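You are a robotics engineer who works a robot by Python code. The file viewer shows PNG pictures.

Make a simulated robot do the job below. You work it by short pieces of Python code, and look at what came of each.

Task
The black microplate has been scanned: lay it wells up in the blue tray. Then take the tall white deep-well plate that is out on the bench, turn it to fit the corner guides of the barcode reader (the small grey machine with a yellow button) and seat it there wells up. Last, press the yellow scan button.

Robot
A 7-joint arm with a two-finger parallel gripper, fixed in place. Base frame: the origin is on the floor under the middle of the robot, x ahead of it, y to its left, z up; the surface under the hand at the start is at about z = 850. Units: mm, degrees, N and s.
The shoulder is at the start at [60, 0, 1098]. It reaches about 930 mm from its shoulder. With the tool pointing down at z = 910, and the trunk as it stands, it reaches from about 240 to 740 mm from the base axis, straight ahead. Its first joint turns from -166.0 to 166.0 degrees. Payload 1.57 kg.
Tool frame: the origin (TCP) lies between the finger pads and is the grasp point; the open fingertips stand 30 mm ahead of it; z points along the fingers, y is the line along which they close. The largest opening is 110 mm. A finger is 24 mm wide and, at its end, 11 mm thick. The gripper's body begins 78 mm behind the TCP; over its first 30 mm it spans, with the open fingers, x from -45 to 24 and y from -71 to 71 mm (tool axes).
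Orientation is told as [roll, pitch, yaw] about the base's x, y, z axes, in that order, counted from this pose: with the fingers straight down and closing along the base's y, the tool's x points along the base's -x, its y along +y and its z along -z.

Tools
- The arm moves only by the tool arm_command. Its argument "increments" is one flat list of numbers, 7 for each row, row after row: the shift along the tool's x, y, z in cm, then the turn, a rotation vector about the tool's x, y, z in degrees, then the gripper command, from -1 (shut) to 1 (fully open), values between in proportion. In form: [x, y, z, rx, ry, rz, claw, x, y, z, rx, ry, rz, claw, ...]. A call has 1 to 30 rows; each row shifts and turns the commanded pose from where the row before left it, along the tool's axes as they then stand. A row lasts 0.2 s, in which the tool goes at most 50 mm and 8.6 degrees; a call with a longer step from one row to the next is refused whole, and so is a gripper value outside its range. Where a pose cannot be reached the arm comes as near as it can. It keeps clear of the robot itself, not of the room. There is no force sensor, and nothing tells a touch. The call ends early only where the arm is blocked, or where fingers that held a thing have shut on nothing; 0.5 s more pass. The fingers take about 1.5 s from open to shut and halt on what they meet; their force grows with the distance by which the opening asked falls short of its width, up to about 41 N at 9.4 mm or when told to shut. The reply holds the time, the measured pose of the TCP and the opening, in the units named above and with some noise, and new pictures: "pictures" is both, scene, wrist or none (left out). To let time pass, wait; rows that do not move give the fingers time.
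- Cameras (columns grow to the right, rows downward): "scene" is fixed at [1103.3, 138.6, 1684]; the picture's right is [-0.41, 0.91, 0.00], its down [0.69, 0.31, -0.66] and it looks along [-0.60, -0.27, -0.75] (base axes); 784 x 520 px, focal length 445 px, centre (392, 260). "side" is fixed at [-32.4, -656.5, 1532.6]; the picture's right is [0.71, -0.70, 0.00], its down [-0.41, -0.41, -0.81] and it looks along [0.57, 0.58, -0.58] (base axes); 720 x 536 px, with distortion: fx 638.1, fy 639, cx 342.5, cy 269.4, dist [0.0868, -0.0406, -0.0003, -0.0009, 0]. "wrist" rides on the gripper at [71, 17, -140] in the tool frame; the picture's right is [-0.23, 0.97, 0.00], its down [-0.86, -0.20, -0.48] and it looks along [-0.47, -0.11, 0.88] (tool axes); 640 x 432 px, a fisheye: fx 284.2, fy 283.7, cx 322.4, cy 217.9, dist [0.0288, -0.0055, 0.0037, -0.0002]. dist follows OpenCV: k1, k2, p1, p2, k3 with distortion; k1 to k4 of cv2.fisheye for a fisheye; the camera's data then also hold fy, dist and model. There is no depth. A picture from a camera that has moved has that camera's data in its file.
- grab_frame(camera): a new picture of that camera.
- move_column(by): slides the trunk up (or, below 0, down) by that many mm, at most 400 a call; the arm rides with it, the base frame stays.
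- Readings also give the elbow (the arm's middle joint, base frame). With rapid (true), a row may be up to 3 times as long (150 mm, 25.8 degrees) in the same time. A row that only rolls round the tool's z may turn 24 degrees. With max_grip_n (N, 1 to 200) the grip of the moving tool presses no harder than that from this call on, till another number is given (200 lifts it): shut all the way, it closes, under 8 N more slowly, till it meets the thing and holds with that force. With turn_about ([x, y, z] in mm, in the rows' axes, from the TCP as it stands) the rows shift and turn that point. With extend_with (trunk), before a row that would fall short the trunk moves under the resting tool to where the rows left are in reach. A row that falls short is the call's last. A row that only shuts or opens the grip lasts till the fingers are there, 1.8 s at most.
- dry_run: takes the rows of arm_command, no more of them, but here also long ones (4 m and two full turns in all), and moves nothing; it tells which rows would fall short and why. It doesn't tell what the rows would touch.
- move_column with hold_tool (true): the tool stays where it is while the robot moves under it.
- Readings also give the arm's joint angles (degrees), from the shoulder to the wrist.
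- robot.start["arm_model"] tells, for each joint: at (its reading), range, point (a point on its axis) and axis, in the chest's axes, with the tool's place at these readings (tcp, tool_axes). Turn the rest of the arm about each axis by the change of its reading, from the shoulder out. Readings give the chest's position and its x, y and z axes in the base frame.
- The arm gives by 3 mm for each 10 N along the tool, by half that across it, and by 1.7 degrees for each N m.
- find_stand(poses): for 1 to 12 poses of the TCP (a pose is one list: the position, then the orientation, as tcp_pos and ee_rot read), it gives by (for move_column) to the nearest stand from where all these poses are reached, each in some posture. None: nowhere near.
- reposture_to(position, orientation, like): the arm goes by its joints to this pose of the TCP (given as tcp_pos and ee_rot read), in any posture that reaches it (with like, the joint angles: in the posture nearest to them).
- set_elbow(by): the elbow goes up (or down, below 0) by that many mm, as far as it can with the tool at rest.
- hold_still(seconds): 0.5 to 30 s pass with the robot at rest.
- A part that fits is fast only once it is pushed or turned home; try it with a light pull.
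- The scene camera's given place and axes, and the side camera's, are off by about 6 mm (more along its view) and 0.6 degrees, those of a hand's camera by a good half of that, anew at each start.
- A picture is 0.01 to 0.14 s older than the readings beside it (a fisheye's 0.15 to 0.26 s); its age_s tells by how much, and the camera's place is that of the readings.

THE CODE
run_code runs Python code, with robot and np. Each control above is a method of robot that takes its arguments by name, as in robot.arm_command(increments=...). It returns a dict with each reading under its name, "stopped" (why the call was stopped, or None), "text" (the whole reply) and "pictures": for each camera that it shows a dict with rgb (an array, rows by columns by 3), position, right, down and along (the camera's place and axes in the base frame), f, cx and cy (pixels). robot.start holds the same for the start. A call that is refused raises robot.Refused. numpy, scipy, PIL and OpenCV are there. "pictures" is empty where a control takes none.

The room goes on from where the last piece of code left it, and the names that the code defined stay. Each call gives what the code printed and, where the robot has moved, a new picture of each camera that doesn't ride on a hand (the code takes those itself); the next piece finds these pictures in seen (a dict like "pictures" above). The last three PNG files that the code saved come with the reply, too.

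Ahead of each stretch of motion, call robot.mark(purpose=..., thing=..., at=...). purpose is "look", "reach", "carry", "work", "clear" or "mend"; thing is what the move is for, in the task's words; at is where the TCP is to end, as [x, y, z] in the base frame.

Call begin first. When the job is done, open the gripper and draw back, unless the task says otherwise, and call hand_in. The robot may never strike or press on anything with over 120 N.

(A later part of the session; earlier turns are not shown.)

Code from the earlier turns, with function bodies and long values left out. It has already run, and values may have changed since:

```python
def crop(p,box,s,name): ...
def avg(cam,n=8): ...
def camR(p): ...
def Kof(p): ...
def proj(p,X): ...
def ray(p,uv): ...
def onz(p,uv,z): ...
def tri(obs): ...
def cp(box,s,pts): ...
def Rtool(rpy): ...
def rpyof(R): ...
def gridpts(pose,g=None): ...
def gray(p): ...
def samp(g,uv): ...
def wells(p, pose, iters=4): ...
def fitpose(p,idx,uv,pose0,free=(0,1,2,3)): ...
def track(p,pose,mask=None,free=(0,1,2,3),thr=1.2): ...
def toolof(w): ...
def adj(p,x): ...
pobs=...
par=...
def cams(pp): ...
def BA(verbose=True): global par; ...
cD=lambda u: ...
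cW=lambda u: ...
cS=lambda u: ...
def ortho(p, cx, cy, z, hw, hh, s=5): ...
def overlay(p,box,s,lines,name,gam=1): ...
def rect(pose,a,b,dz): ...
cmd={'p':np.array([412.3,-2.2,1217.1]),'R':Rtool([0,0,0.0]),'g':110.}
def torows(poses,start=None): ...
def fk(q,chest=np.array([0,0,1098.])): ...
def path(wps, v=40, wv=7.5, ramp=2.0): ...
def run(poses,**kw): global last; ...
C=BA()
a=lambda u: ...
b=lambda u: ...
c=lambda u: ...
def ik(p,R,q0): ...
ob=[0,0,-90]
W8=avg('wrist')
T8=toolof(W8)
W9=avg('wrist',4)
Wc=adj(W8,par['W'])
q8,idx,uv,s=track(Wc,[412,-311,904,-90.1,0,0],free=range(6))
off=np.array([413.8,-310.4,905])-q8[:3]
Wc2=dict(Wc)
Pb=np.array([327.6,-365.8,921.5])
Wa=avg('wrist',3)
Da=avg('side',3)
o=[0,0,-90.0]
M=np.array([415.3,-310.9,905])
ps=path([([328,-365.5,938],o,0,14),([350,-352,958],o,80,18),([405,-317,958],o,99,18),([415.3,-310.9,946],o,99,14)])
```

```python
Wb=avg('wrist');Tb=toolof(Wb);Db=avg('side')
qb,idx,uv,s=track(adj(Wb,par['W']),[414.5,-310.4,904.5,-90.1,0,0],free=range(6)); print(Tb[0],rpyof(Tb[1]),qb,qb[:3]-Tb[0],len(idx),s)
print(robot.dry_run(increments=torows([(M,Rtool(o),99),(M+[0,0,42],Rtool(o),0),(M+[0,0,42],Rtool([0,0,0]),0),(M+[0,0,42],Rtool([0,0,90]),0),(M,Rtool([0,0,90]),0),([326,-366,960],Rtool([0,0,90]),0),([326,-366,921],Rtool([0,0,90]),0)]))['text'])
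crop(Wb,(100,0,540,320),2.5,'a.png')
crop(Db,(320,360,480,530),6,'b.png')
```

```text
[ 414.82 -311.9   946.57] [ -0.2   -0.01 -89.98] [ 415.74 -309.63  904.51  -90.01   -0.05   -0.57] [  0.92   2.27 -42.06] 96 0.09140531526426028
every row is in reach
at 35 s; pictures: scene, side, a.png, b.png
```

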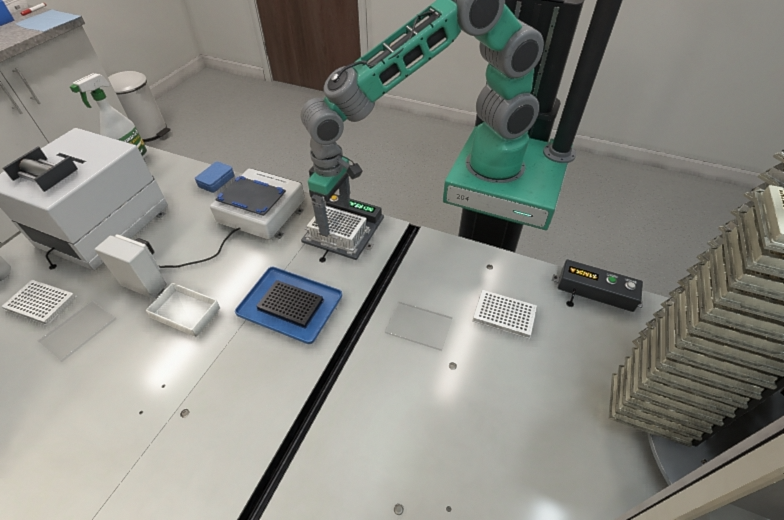

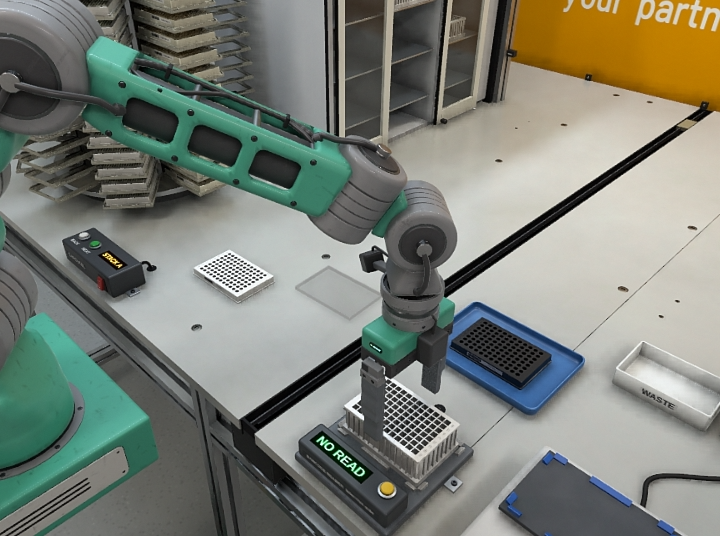

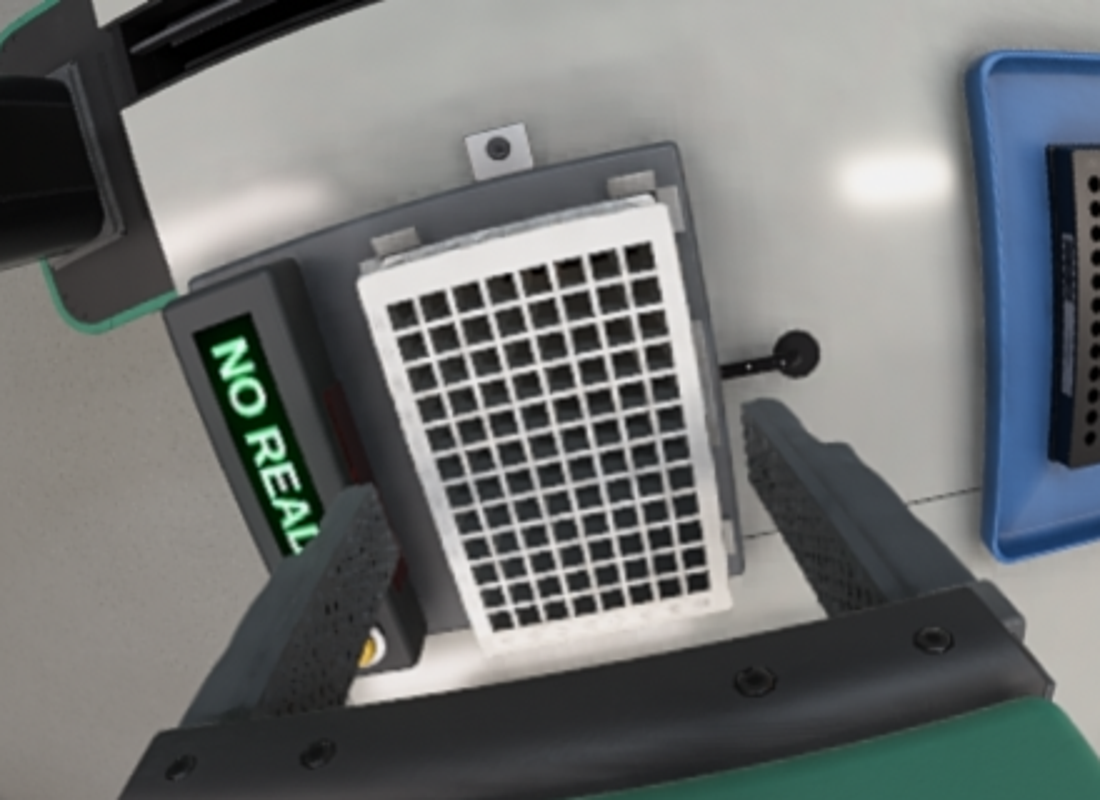

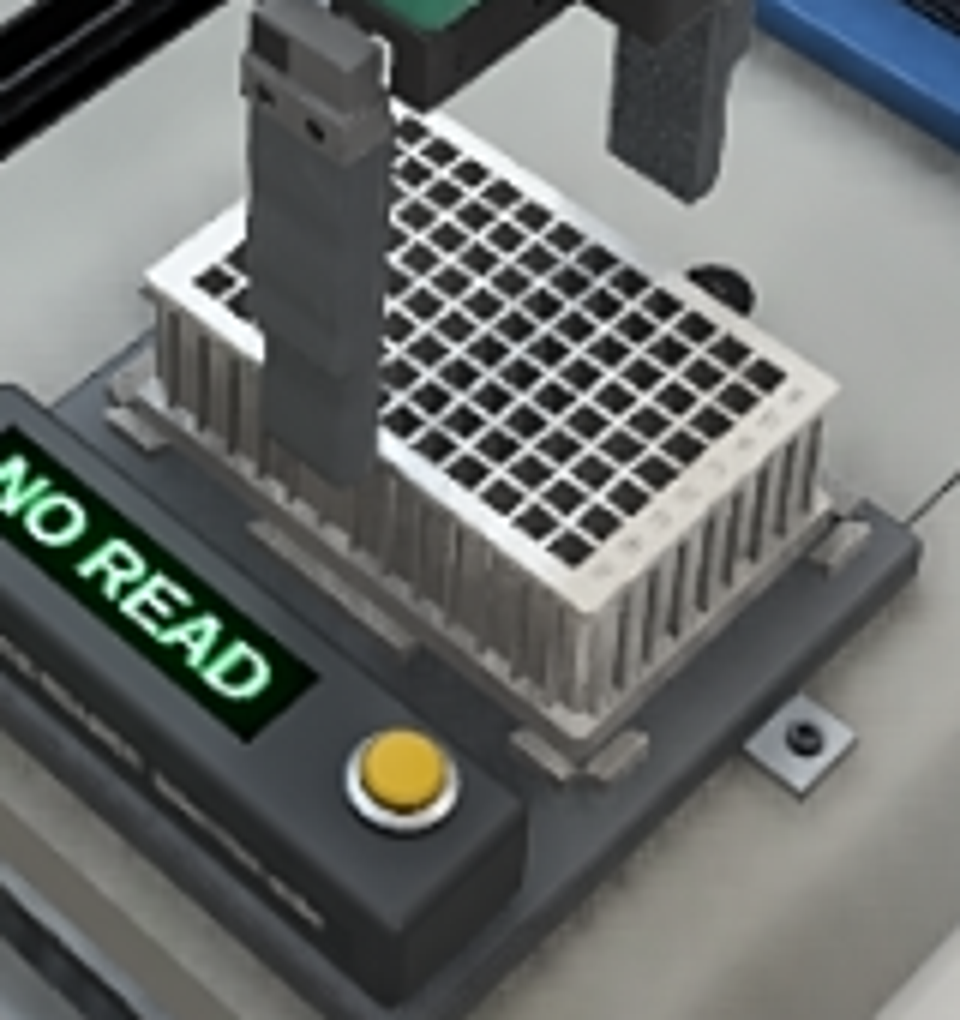

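```python
M=np.array([416.0,-309.2,904])
robot.mark(purpose='mend',thing='tall white deep-well plate',at=list(map(float,M)))
ps=path([(M,o,99,18)],ramp=1); ps+=[ps[-1],(ps[-1][0],ps[-1][1],0)]
r=run(ps,max_grip_n=28)
assert 79<r['finger_gap']<85
o2=[0,0,89.9]
ps=path([(M+[0,0,42],o,0,16)],ramp=1)
st=np.array([5,11,17,19,19,19,19,19,19,17,11,5.]); st*=179.9/st.sum()
ps+=[(M+[0,0,42],Rtool([0,0,-90+a]),0) for a in np.cumsum(st)]
ps+=[(M+[0,0,h],Rtool(o2),0) for h in [37,27,18,14]]
rows=np.round(torows(ps),6); 
r=last=robot.arm_command(increments=[float(x) for x in rows]); print(r['stopped'],r['text'])
cmd['p'],cmd['R'],cmd['g']=ps[-1]
Wc_=avg('wrist');Tc=toolof(Wc_);Dc=avg('side');Sc=avg('scene')
qc,idx,uv,s=track(adj(Wc_,par['W']),[*Tc[0],-90.1,0,0],free=range(6)); print(Tc[0],rpyof(Tc[1]),qc,qc[:3]-Tc[0],len(idx),s)
qd,idxd,uvd,s=track(adj(Dc,par['D']),[414,-310.5,918.5,-90.2],thr=.8); print(qd,len(idxd),s)
crop(Wc_,(100,0,540,320),2.5,'a.png')
crop(Dc,(320,340,480,510),6,'b.png')
crop(Sc,(290,170,400,275),9,'c.png')
```

```text
6 rows; cmd [ 416.  -309.2  904. ] [  0.   0. -90.] stopped None
t: 37.6
tcp_pos: [414.5, -309.8, 902.7]
ee_rot: [0.0, -0.1, -90.1]
finger_gap: 82.0
joint angles: [41.0, 11.5, 28.0, 89.3, 0.2, 51.4, 49.0]
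elbow: [176.0, -106.5, 1347.6]
joints allow a turn about the tool's z of: [120.0, -220.0]
trunk travel left (down, up): [-505.0, 85.0]
chest position: [0.2, 1.0, 1097.7]
chest axes: [[1.0, 0.0, 0.0], [0.0, 1.0, 0.0], [0.0, 0.0, 1.0]]
None t: 42.1
tcp_pos: [414.9, -308.8, 917.3]
ee_rot: [-0.2, -0.4, 90.0]
finger_gap: 82.0
joint angles: [41.3, 10.2, 27.3, 89.3, -0.5, 53.2, -130.7]
elbow: [173.2, -104.7, 1354.6]
joints allow a turn about the tool's z of: [300.0, -40.0]
trunk travel left (down, up): [-505.0, 85.0]
chest position: [0.2, 0.9, 1097.8]
chest axes: [[1.0, 0.0, 0.0], [0.0, 1.0, 0.0001], [0.0, -0.0001, 1.0]]
[ 416.02 -308.28  918.17] [-0.22 -0.31 89.95] [ 415.93 -307.66  919.52  -90.13    0.32    1.12] [-0.1   0.62  1.35] 80 0.1650209199001745
[ 413.18 -310.48  921.58  -90.28] 64 0.11422713041228447
at 42 s; pictures: scene, side, a.png, b.png, c.png
```

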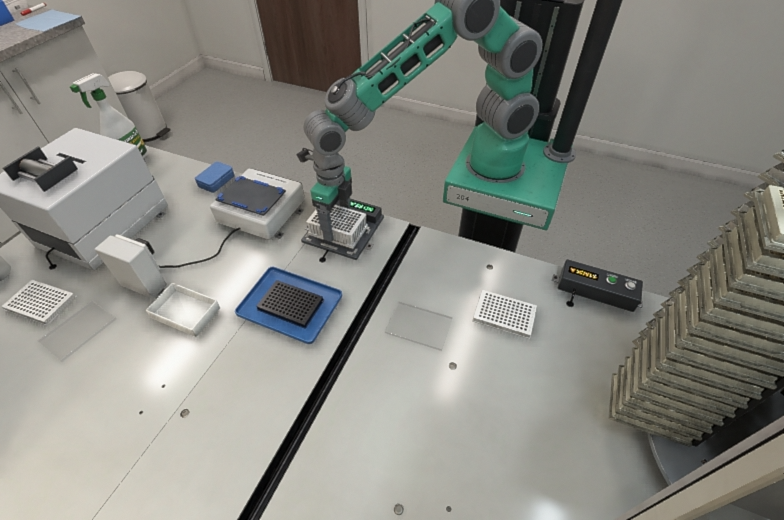

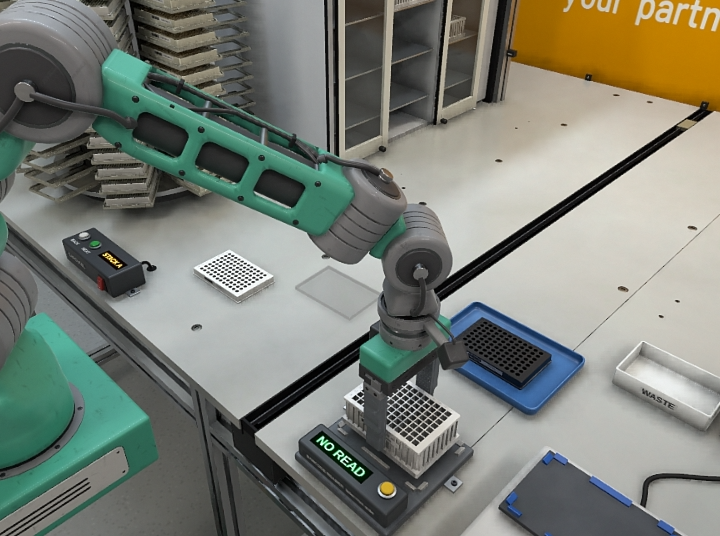

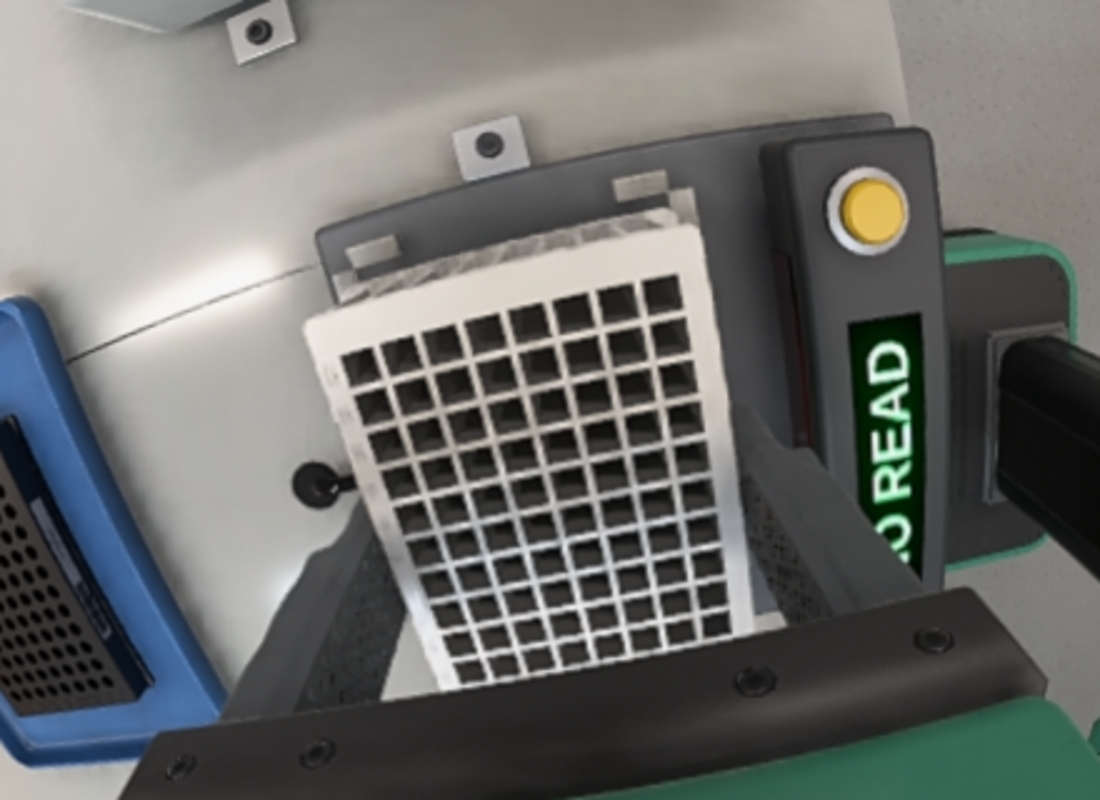

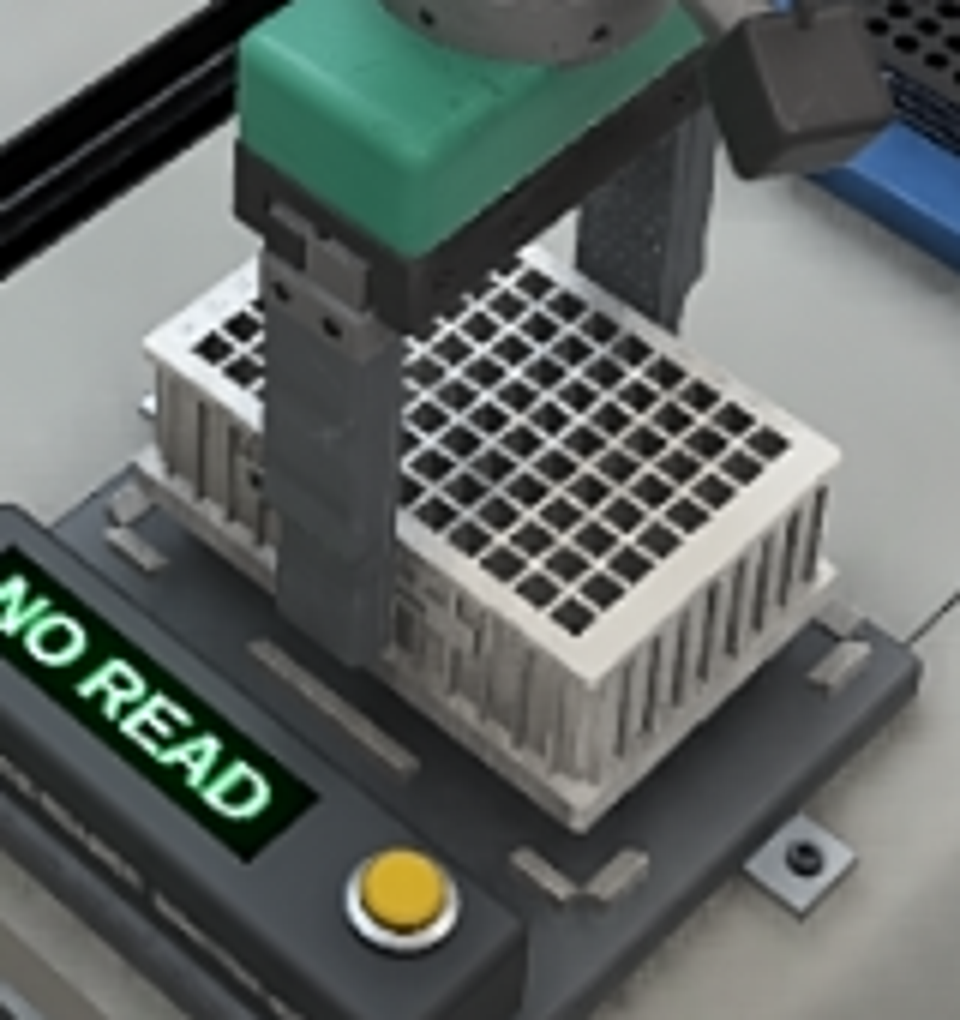

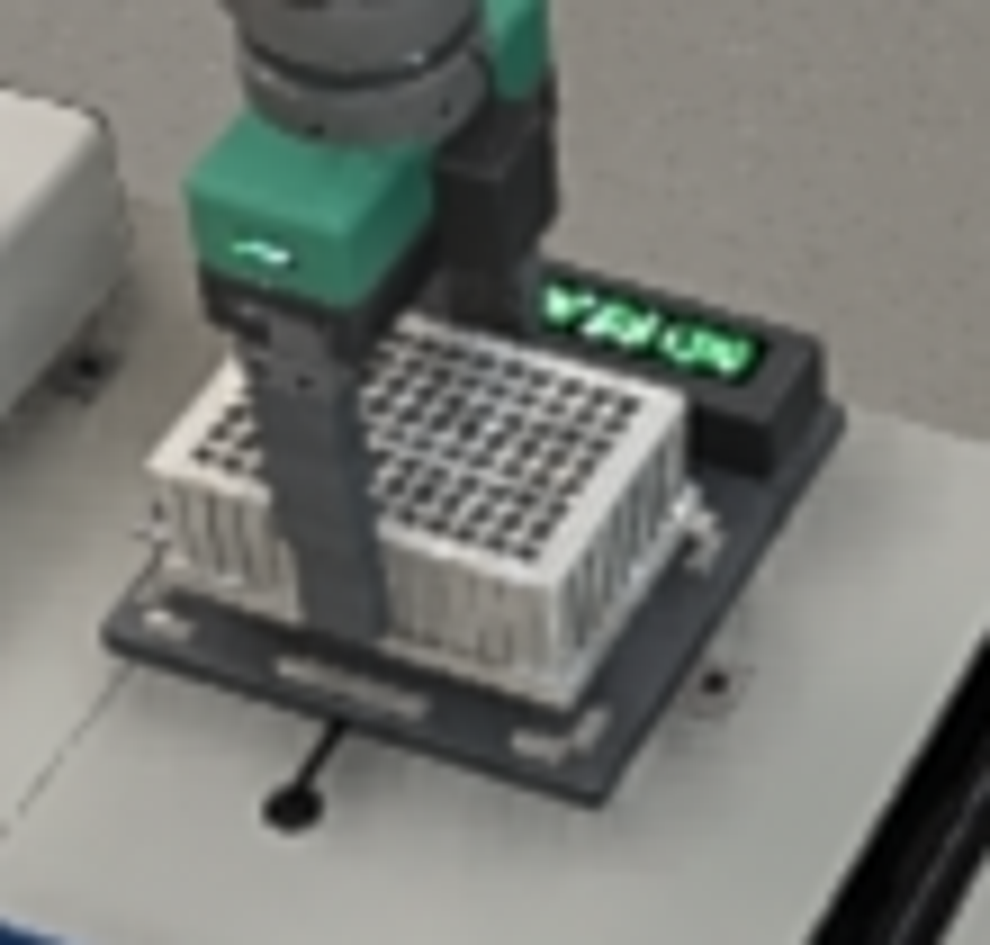

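```python
M2=np.array([415.9,-309.7,902.7])
robot.mark(purpose='mend',thing='tall white deep-well plate',at=list(map(float,M2)))
r=run(path([(M2,o2,0,6)],ramp=1))
Wd=avg('wrist');Td=toolof(Wd);Dd=avg('side');Sd=avg('scene')
qd,idxd,uvd,s=track(adj(Dd,par['D']),[414,-310.5,904.5,-90.2],free=(0,1,3),thr=.8); print(qd,len(idxd),s)
qs,idxs,uvs,s=track(adj(Sd,par['S']),[414,-310.5,904.5,-90.2],free=(0,1,3),thr=.8); print(qs,len(idxs),s)
crop(Wd,(100,0,540,320),2.5,'a.png')
crop(Dd,(320,340,480,510),6,'b.png')
```

```text
4 rows; cmd [ 415.9 -309.7  902.7] [ 0.   0.  89.9] stopped None
t: 43.1
tcp_pos: [415.2, -308.5, 903.2]
ee_rot: [-0.1, -0.3, 89.8]
finger_gap: 82.0
joint angles: [41.3, 11.4, 28.1, 89.2, -0.5, 51.4, -130.7]
elbow: [177.8, -104.1, 1349.9]
joints allow a turn about the tool's z of: [300.0, -40.0]
trunk travel left (down, up): [-505.0, 85.0]
chest position: [0.3, 0.9, 1097.8]
chest axes: [[1.0, 0.0, -0.0001], [0.0, 1.0, 0.0001], [0.0001, -0.0001, 1.0]]
[ 415.08 -309.54  904.5   -90.26] 63 0.11226992080505038
[ 413.15 -310.28  904.5   -90.08] 48 0.1291855965032256
at 43 s; pictures: scene, side, a.png, b.png
```

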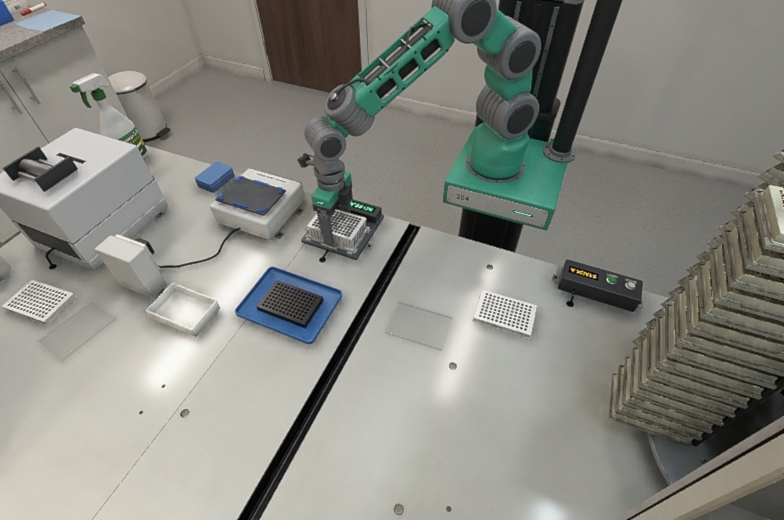

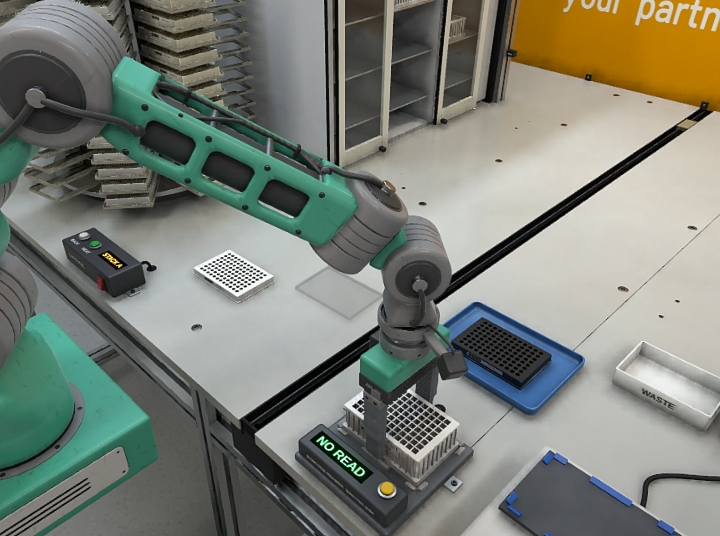

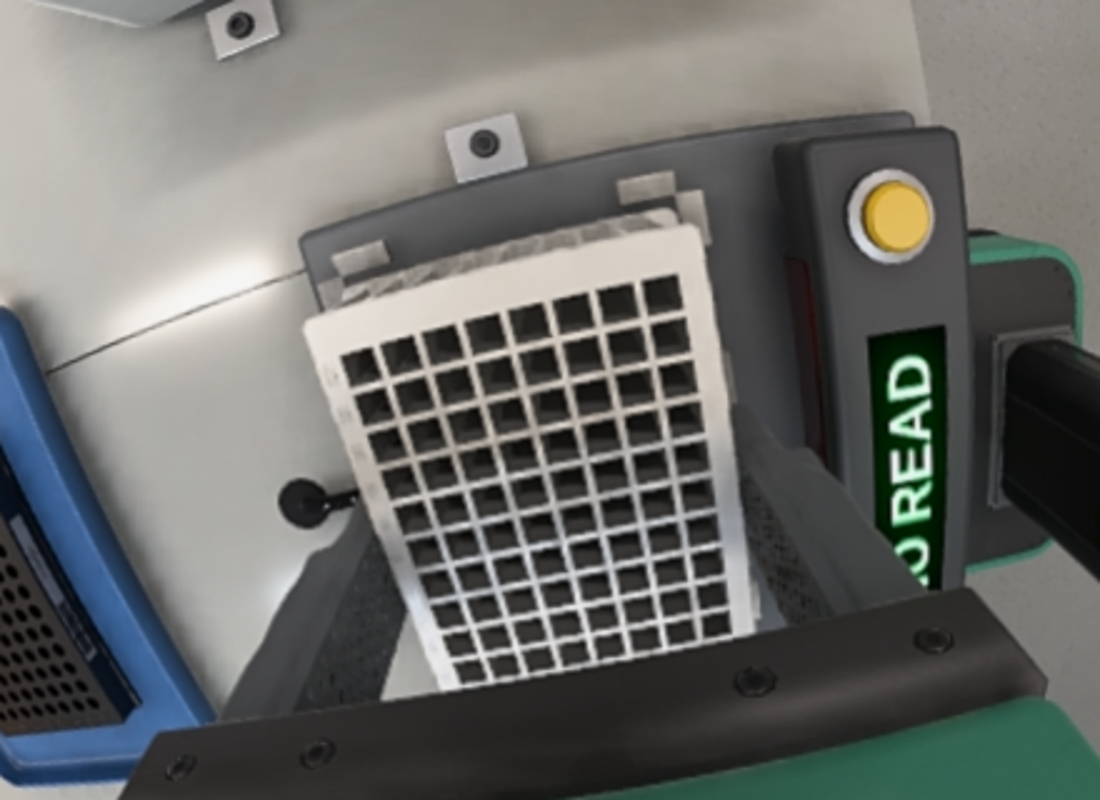

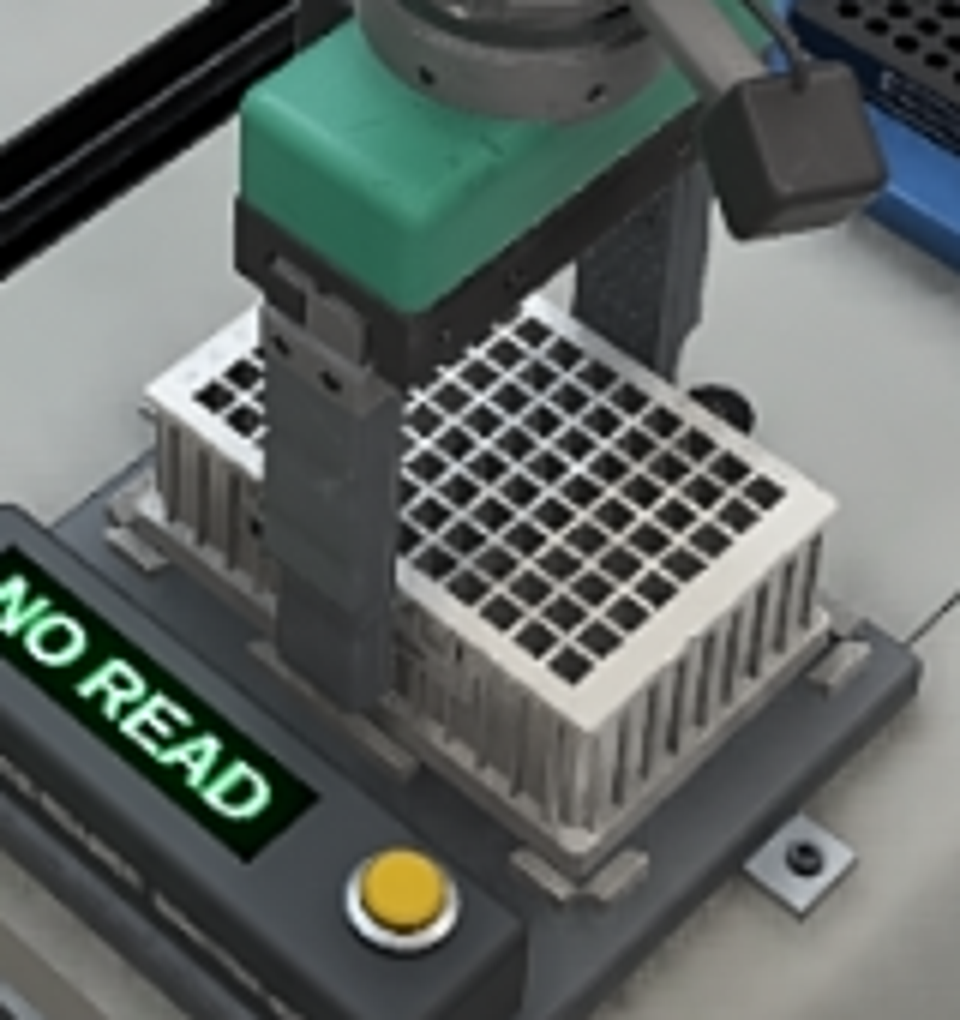

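```python
robot.mark(purpose='clear',thing='tall white deep-well plate',at=[415.9,-311,950])
ps=[(cmd['p'],cmd['R'],99)]; cmd['g']=99
ps+=path([([415.9,-311,950],o2,99,25)],ramp=1)
r=run(ps)
B=np.array([327.4,-365.5,940])
robot.mark(purpose='reach',thing='yellow scan button',at=list(map(float,B)))
cmd['g']=0
ps=path([([385,-330,957],o2,0,20),([334,-361,955],o2,0,20),(B,o2,0,12)])
r=run(ps,max_grip_n=200)
We=avg('wrist',4);Te=toolof(We);Se=avg('scene',4)
qe,idx,uv,s=track(adj(We,par['W']),[415,-309,904,-90.1,0,0],free=range(6)); print(Te[0],qe,len(idx),s)
qs,idxs,uvs,s=track(adj(Se,par['S']),[413.8,-310.4,905,-90.3],free=(0,1,3),thr=.8); print(qs,len(idxs),s)
crop(We,(100,0,540,320),2.5,'a.png')
```

```text
4 rows; cmd [ 415.9 -311.   950. ] [ 0.   0.  89.9] stopped None
t: 44.9
tcp_pos: [415.5, -310.0, 946.8]
ee_rot: [-0.2, -0.1, 90.0]
finger_gap: 99.4
joint angles: [41.3, 8.4, 25.6, 88.9, -0.6, 57.1, -130.7]
elbow: [167.2, -93.7, 1360.0]
joints allow a turn about the tool's z of: [300.0, -40.0]
trunk travel left (down, up): [-505.0, 85.0]
chest position: [0.3, 0.9, 1097.7]
chest axes: [[1.0, 0.0, -0.0001], [0.0, 1.0, 0.0001], [0.0001, -0.0001, 1.0]]
9 rows; cmd [ 327.4 -365.5  940. ] [ 0.   0.  89.9] stopped None
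t: 47.0
tcp_pos: [326.3, -362.9, 938.7]
ee_rot: [-0.1, -0.2, 90.0]
finger_gap: 0.0
joint angles: [54.0, 4.9, 27.0, 93.4, -0.4, 54.8, -143.6]
elbow: [133.0, -103.9, 1369.6]
joints allow a turn about the tool's z of: [310.0, -20.0]
trunk travel left (down, up): [-505.0, 85.0]
chest position: [0.2, 1.0, 1097.8]
chest axes: [[1.0, 0.0, 0.0], [0.0, 1.0, 0.0], [0.0, 0.0, 1.0]]
[ 325.82 -361.8   940.44] [ 414.14 -307.69  902.63  -90.24   -0.21   -0.11] 56 0.05489134134261873
[ 414.2  -309.65  905.    -90.03] 74 0.1123800743752862
at 47 s; pictures: scene, side, a.png
```

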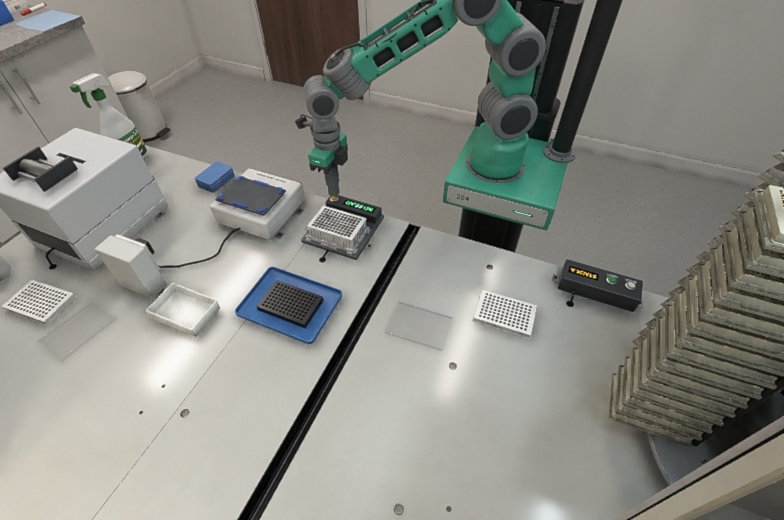

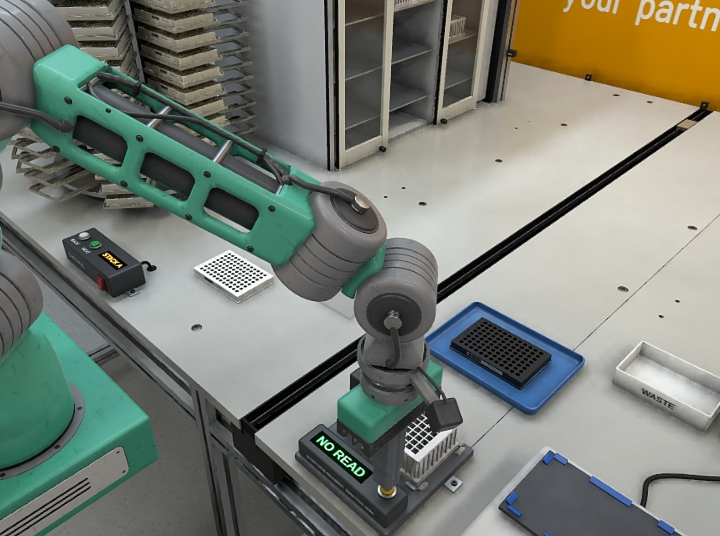

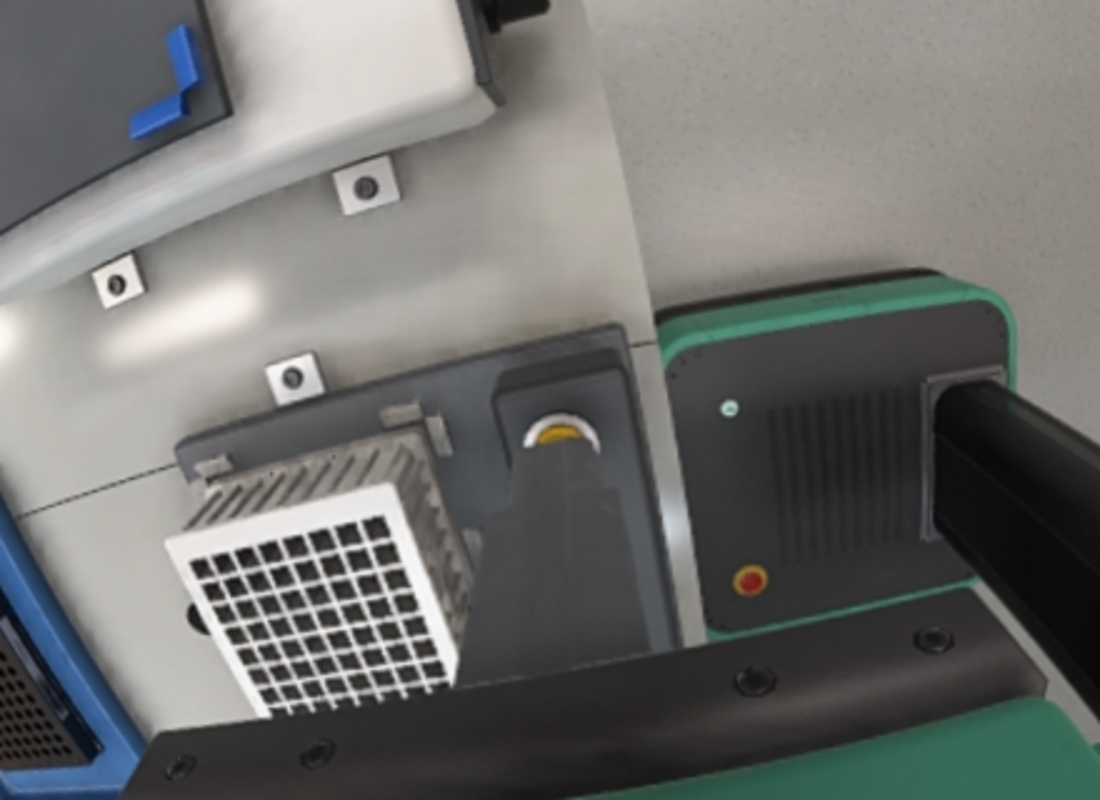

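```python
Pb=np.array([327.2,-367.0,921.5])
robot.mark(purpose='work',thing='yellow scan button',at=list(map(float,Pb)))
r=run(path([(Pb,o2,0,6)],ramp=1))
Df=avg('side',3)
crop(Df,(300,400,440,536),7,'b.png')
```

```text
5 rows; cmd [ 327.2 -367.   921.5] [ 0.   0.  89.9] stopped None
t: 48.2
tcp_pos: [325.2, -366.5, 925.1]
ee_rot: [-0.2, 0.0, 90.0]
finger_gap: 0.0
joint angles: [54.2, 6.3, 27.8, 93.0, -0.4, 52.9, -143.8]
elbow: [140.5, -109.8, 1362.3]
joints allow a turn about the tool's z of: [310.0, -20.0]
trunk travel left (down, up): [-505.0, 85.0]
chest position: [-0.2, 1.4, 1098.0]
chest axes: [[1.0, 0.0001, 0.0004], [-0.0001, 1.0, -0.0005], [-0.0004, 0.0005, 1.0]]
at 48 s; pictures: scene, side, b.png
```

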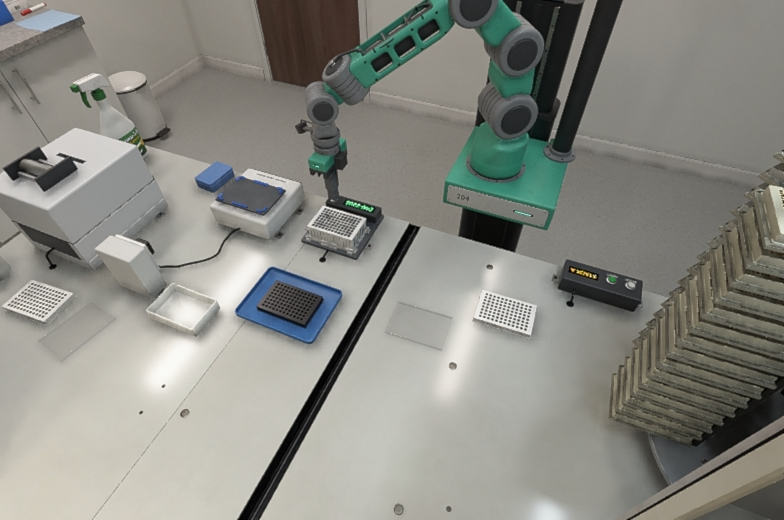

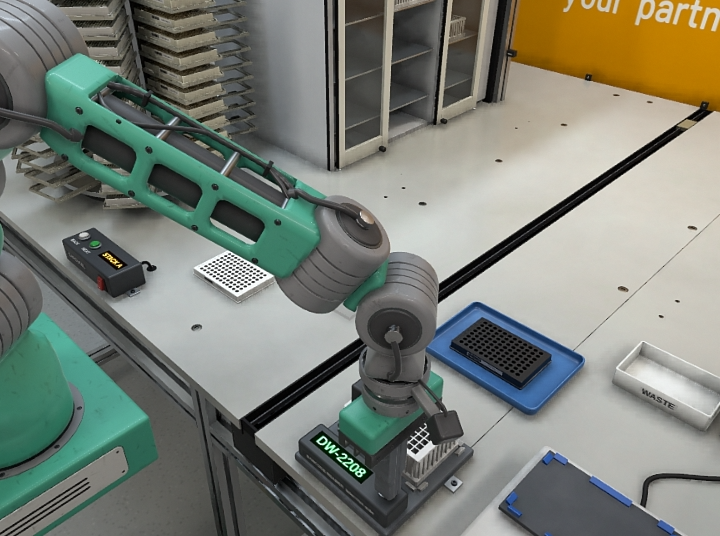

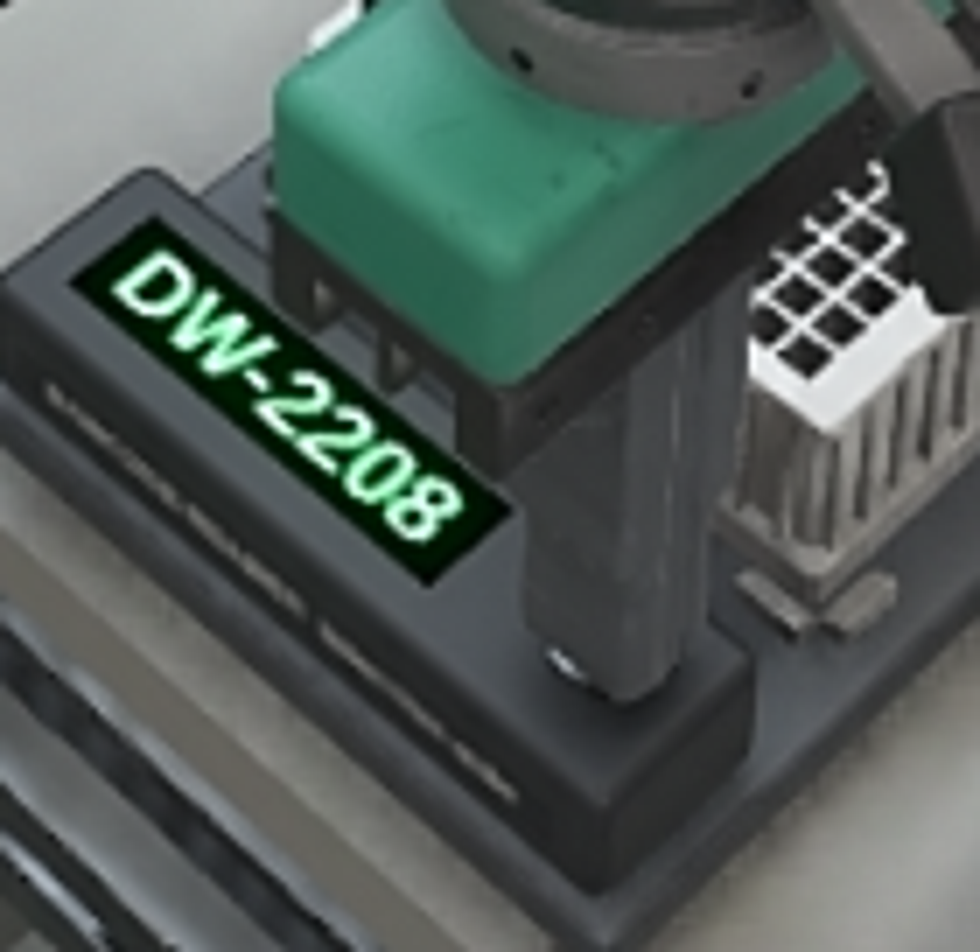

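```python
E=[327.2,-367.0,1080]
robot.mark(purpose='clear',thing='yellow scan button',at=E)
r=run(path([([327.2,-367,938],o2,0,18),([327.2,-367,985],o2,110,25),(E,o2,110,25)]))
Dg=avg('side',4);Sg=avg('scene',4)
for n,p,k in [('side',Dg,'D'),('scene',Sg,'S')]:
    print(n,track(adj(p,par[k]),[414.2,-309.8,904.5,-90.2],free=(0,1,3),thr=.8)[0],track(adj(p,par[k]),[649.3,-309.2,867,-90.2],free=(0,1,3),thr=.8)[0])
crop(Dg,(280,280,600,536),3.5,'a.png')
```

```text
9 rows; cmd [ 327.2 -367.  1080. ] [ 0.   0.  89.9] stopped None
t: 50.4
tcp_pos: [327.5, -367.5, 1078.8]
ee_rot: [-0.1, -0.2, 89.8]
finger_gap: 109.8
joint angles: [54.2, 0.9, 18.5, 86.9, -0.6, 73.9, -143.5]
elbow: [113.7, -71.7, 1388.8]
joints allow a turn about the tool's z of: [310.0, -20.0]
trunk travel left (down, up): [-505.0, 85.0]
chest position: [0.2, 1.0, 1097.7]
chest axes: [[1.0, 0.0, 0.0], [0.0, 1.0, 0.0], [0.0, 0.0, 1.0]]
side [ 414.89 -309.39  904.5   -90.13] [ 649.41 -309.15  867.    -90.22]
scene [ 413.79 -309.94  904.5   -90.  ] [ 648.8  -309.74  867.    -90.21]
at 50 s; pictures: scene, side, a.png
```

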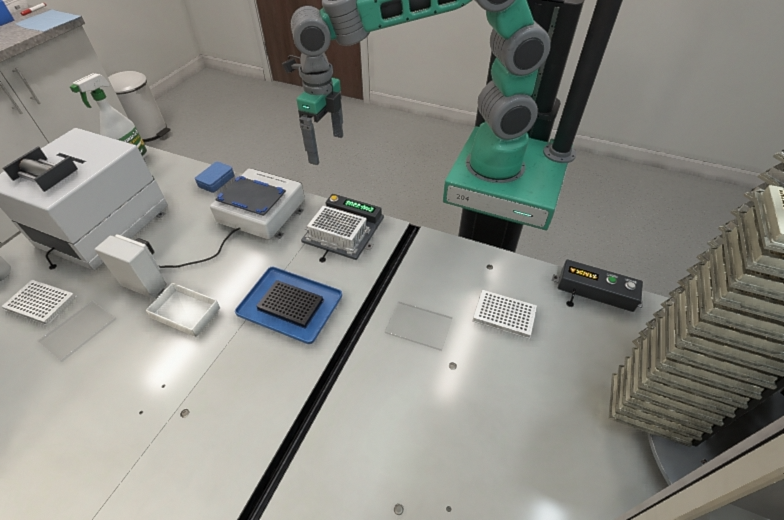

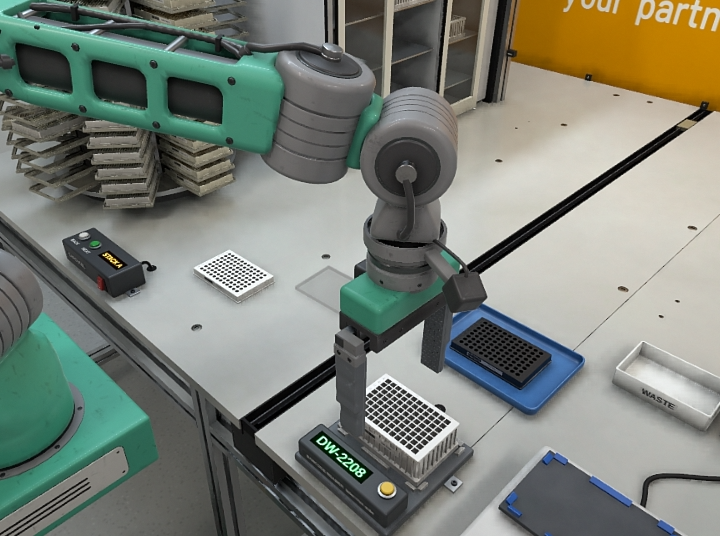

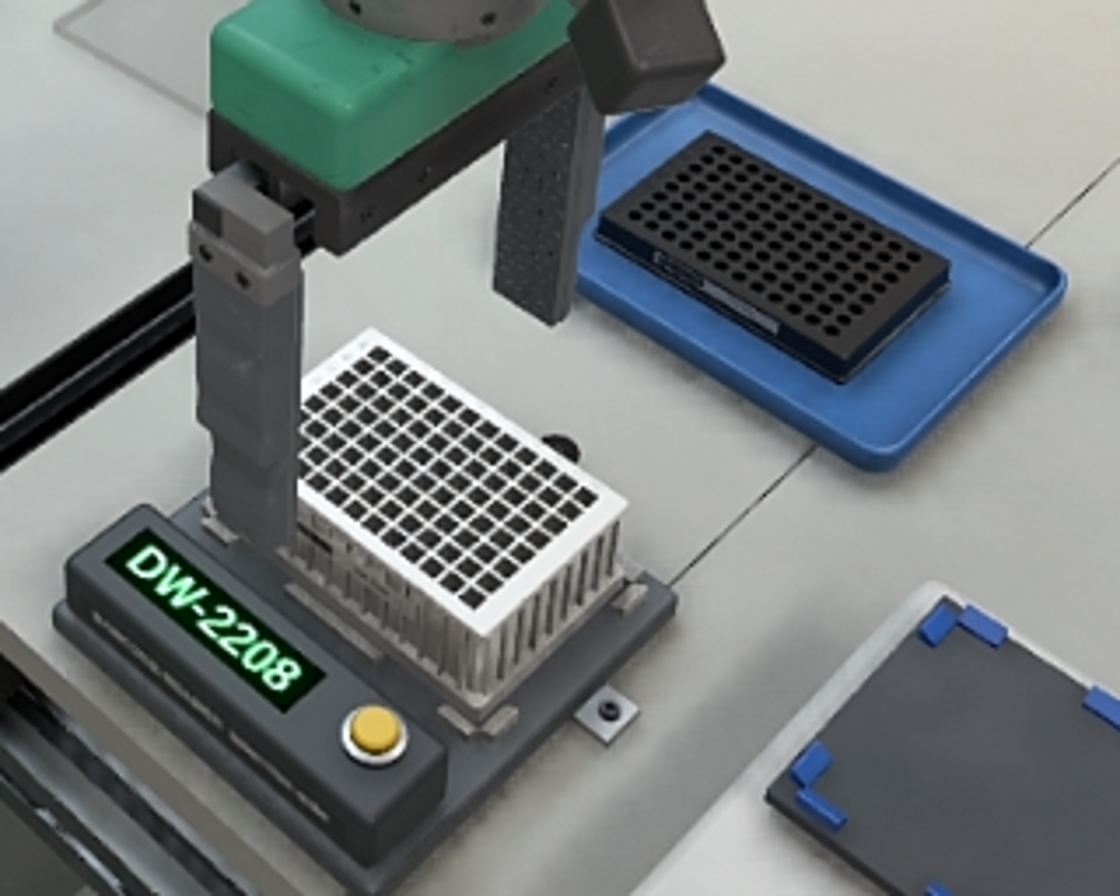

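Request:
hand_in()

```text
Handed in.
```

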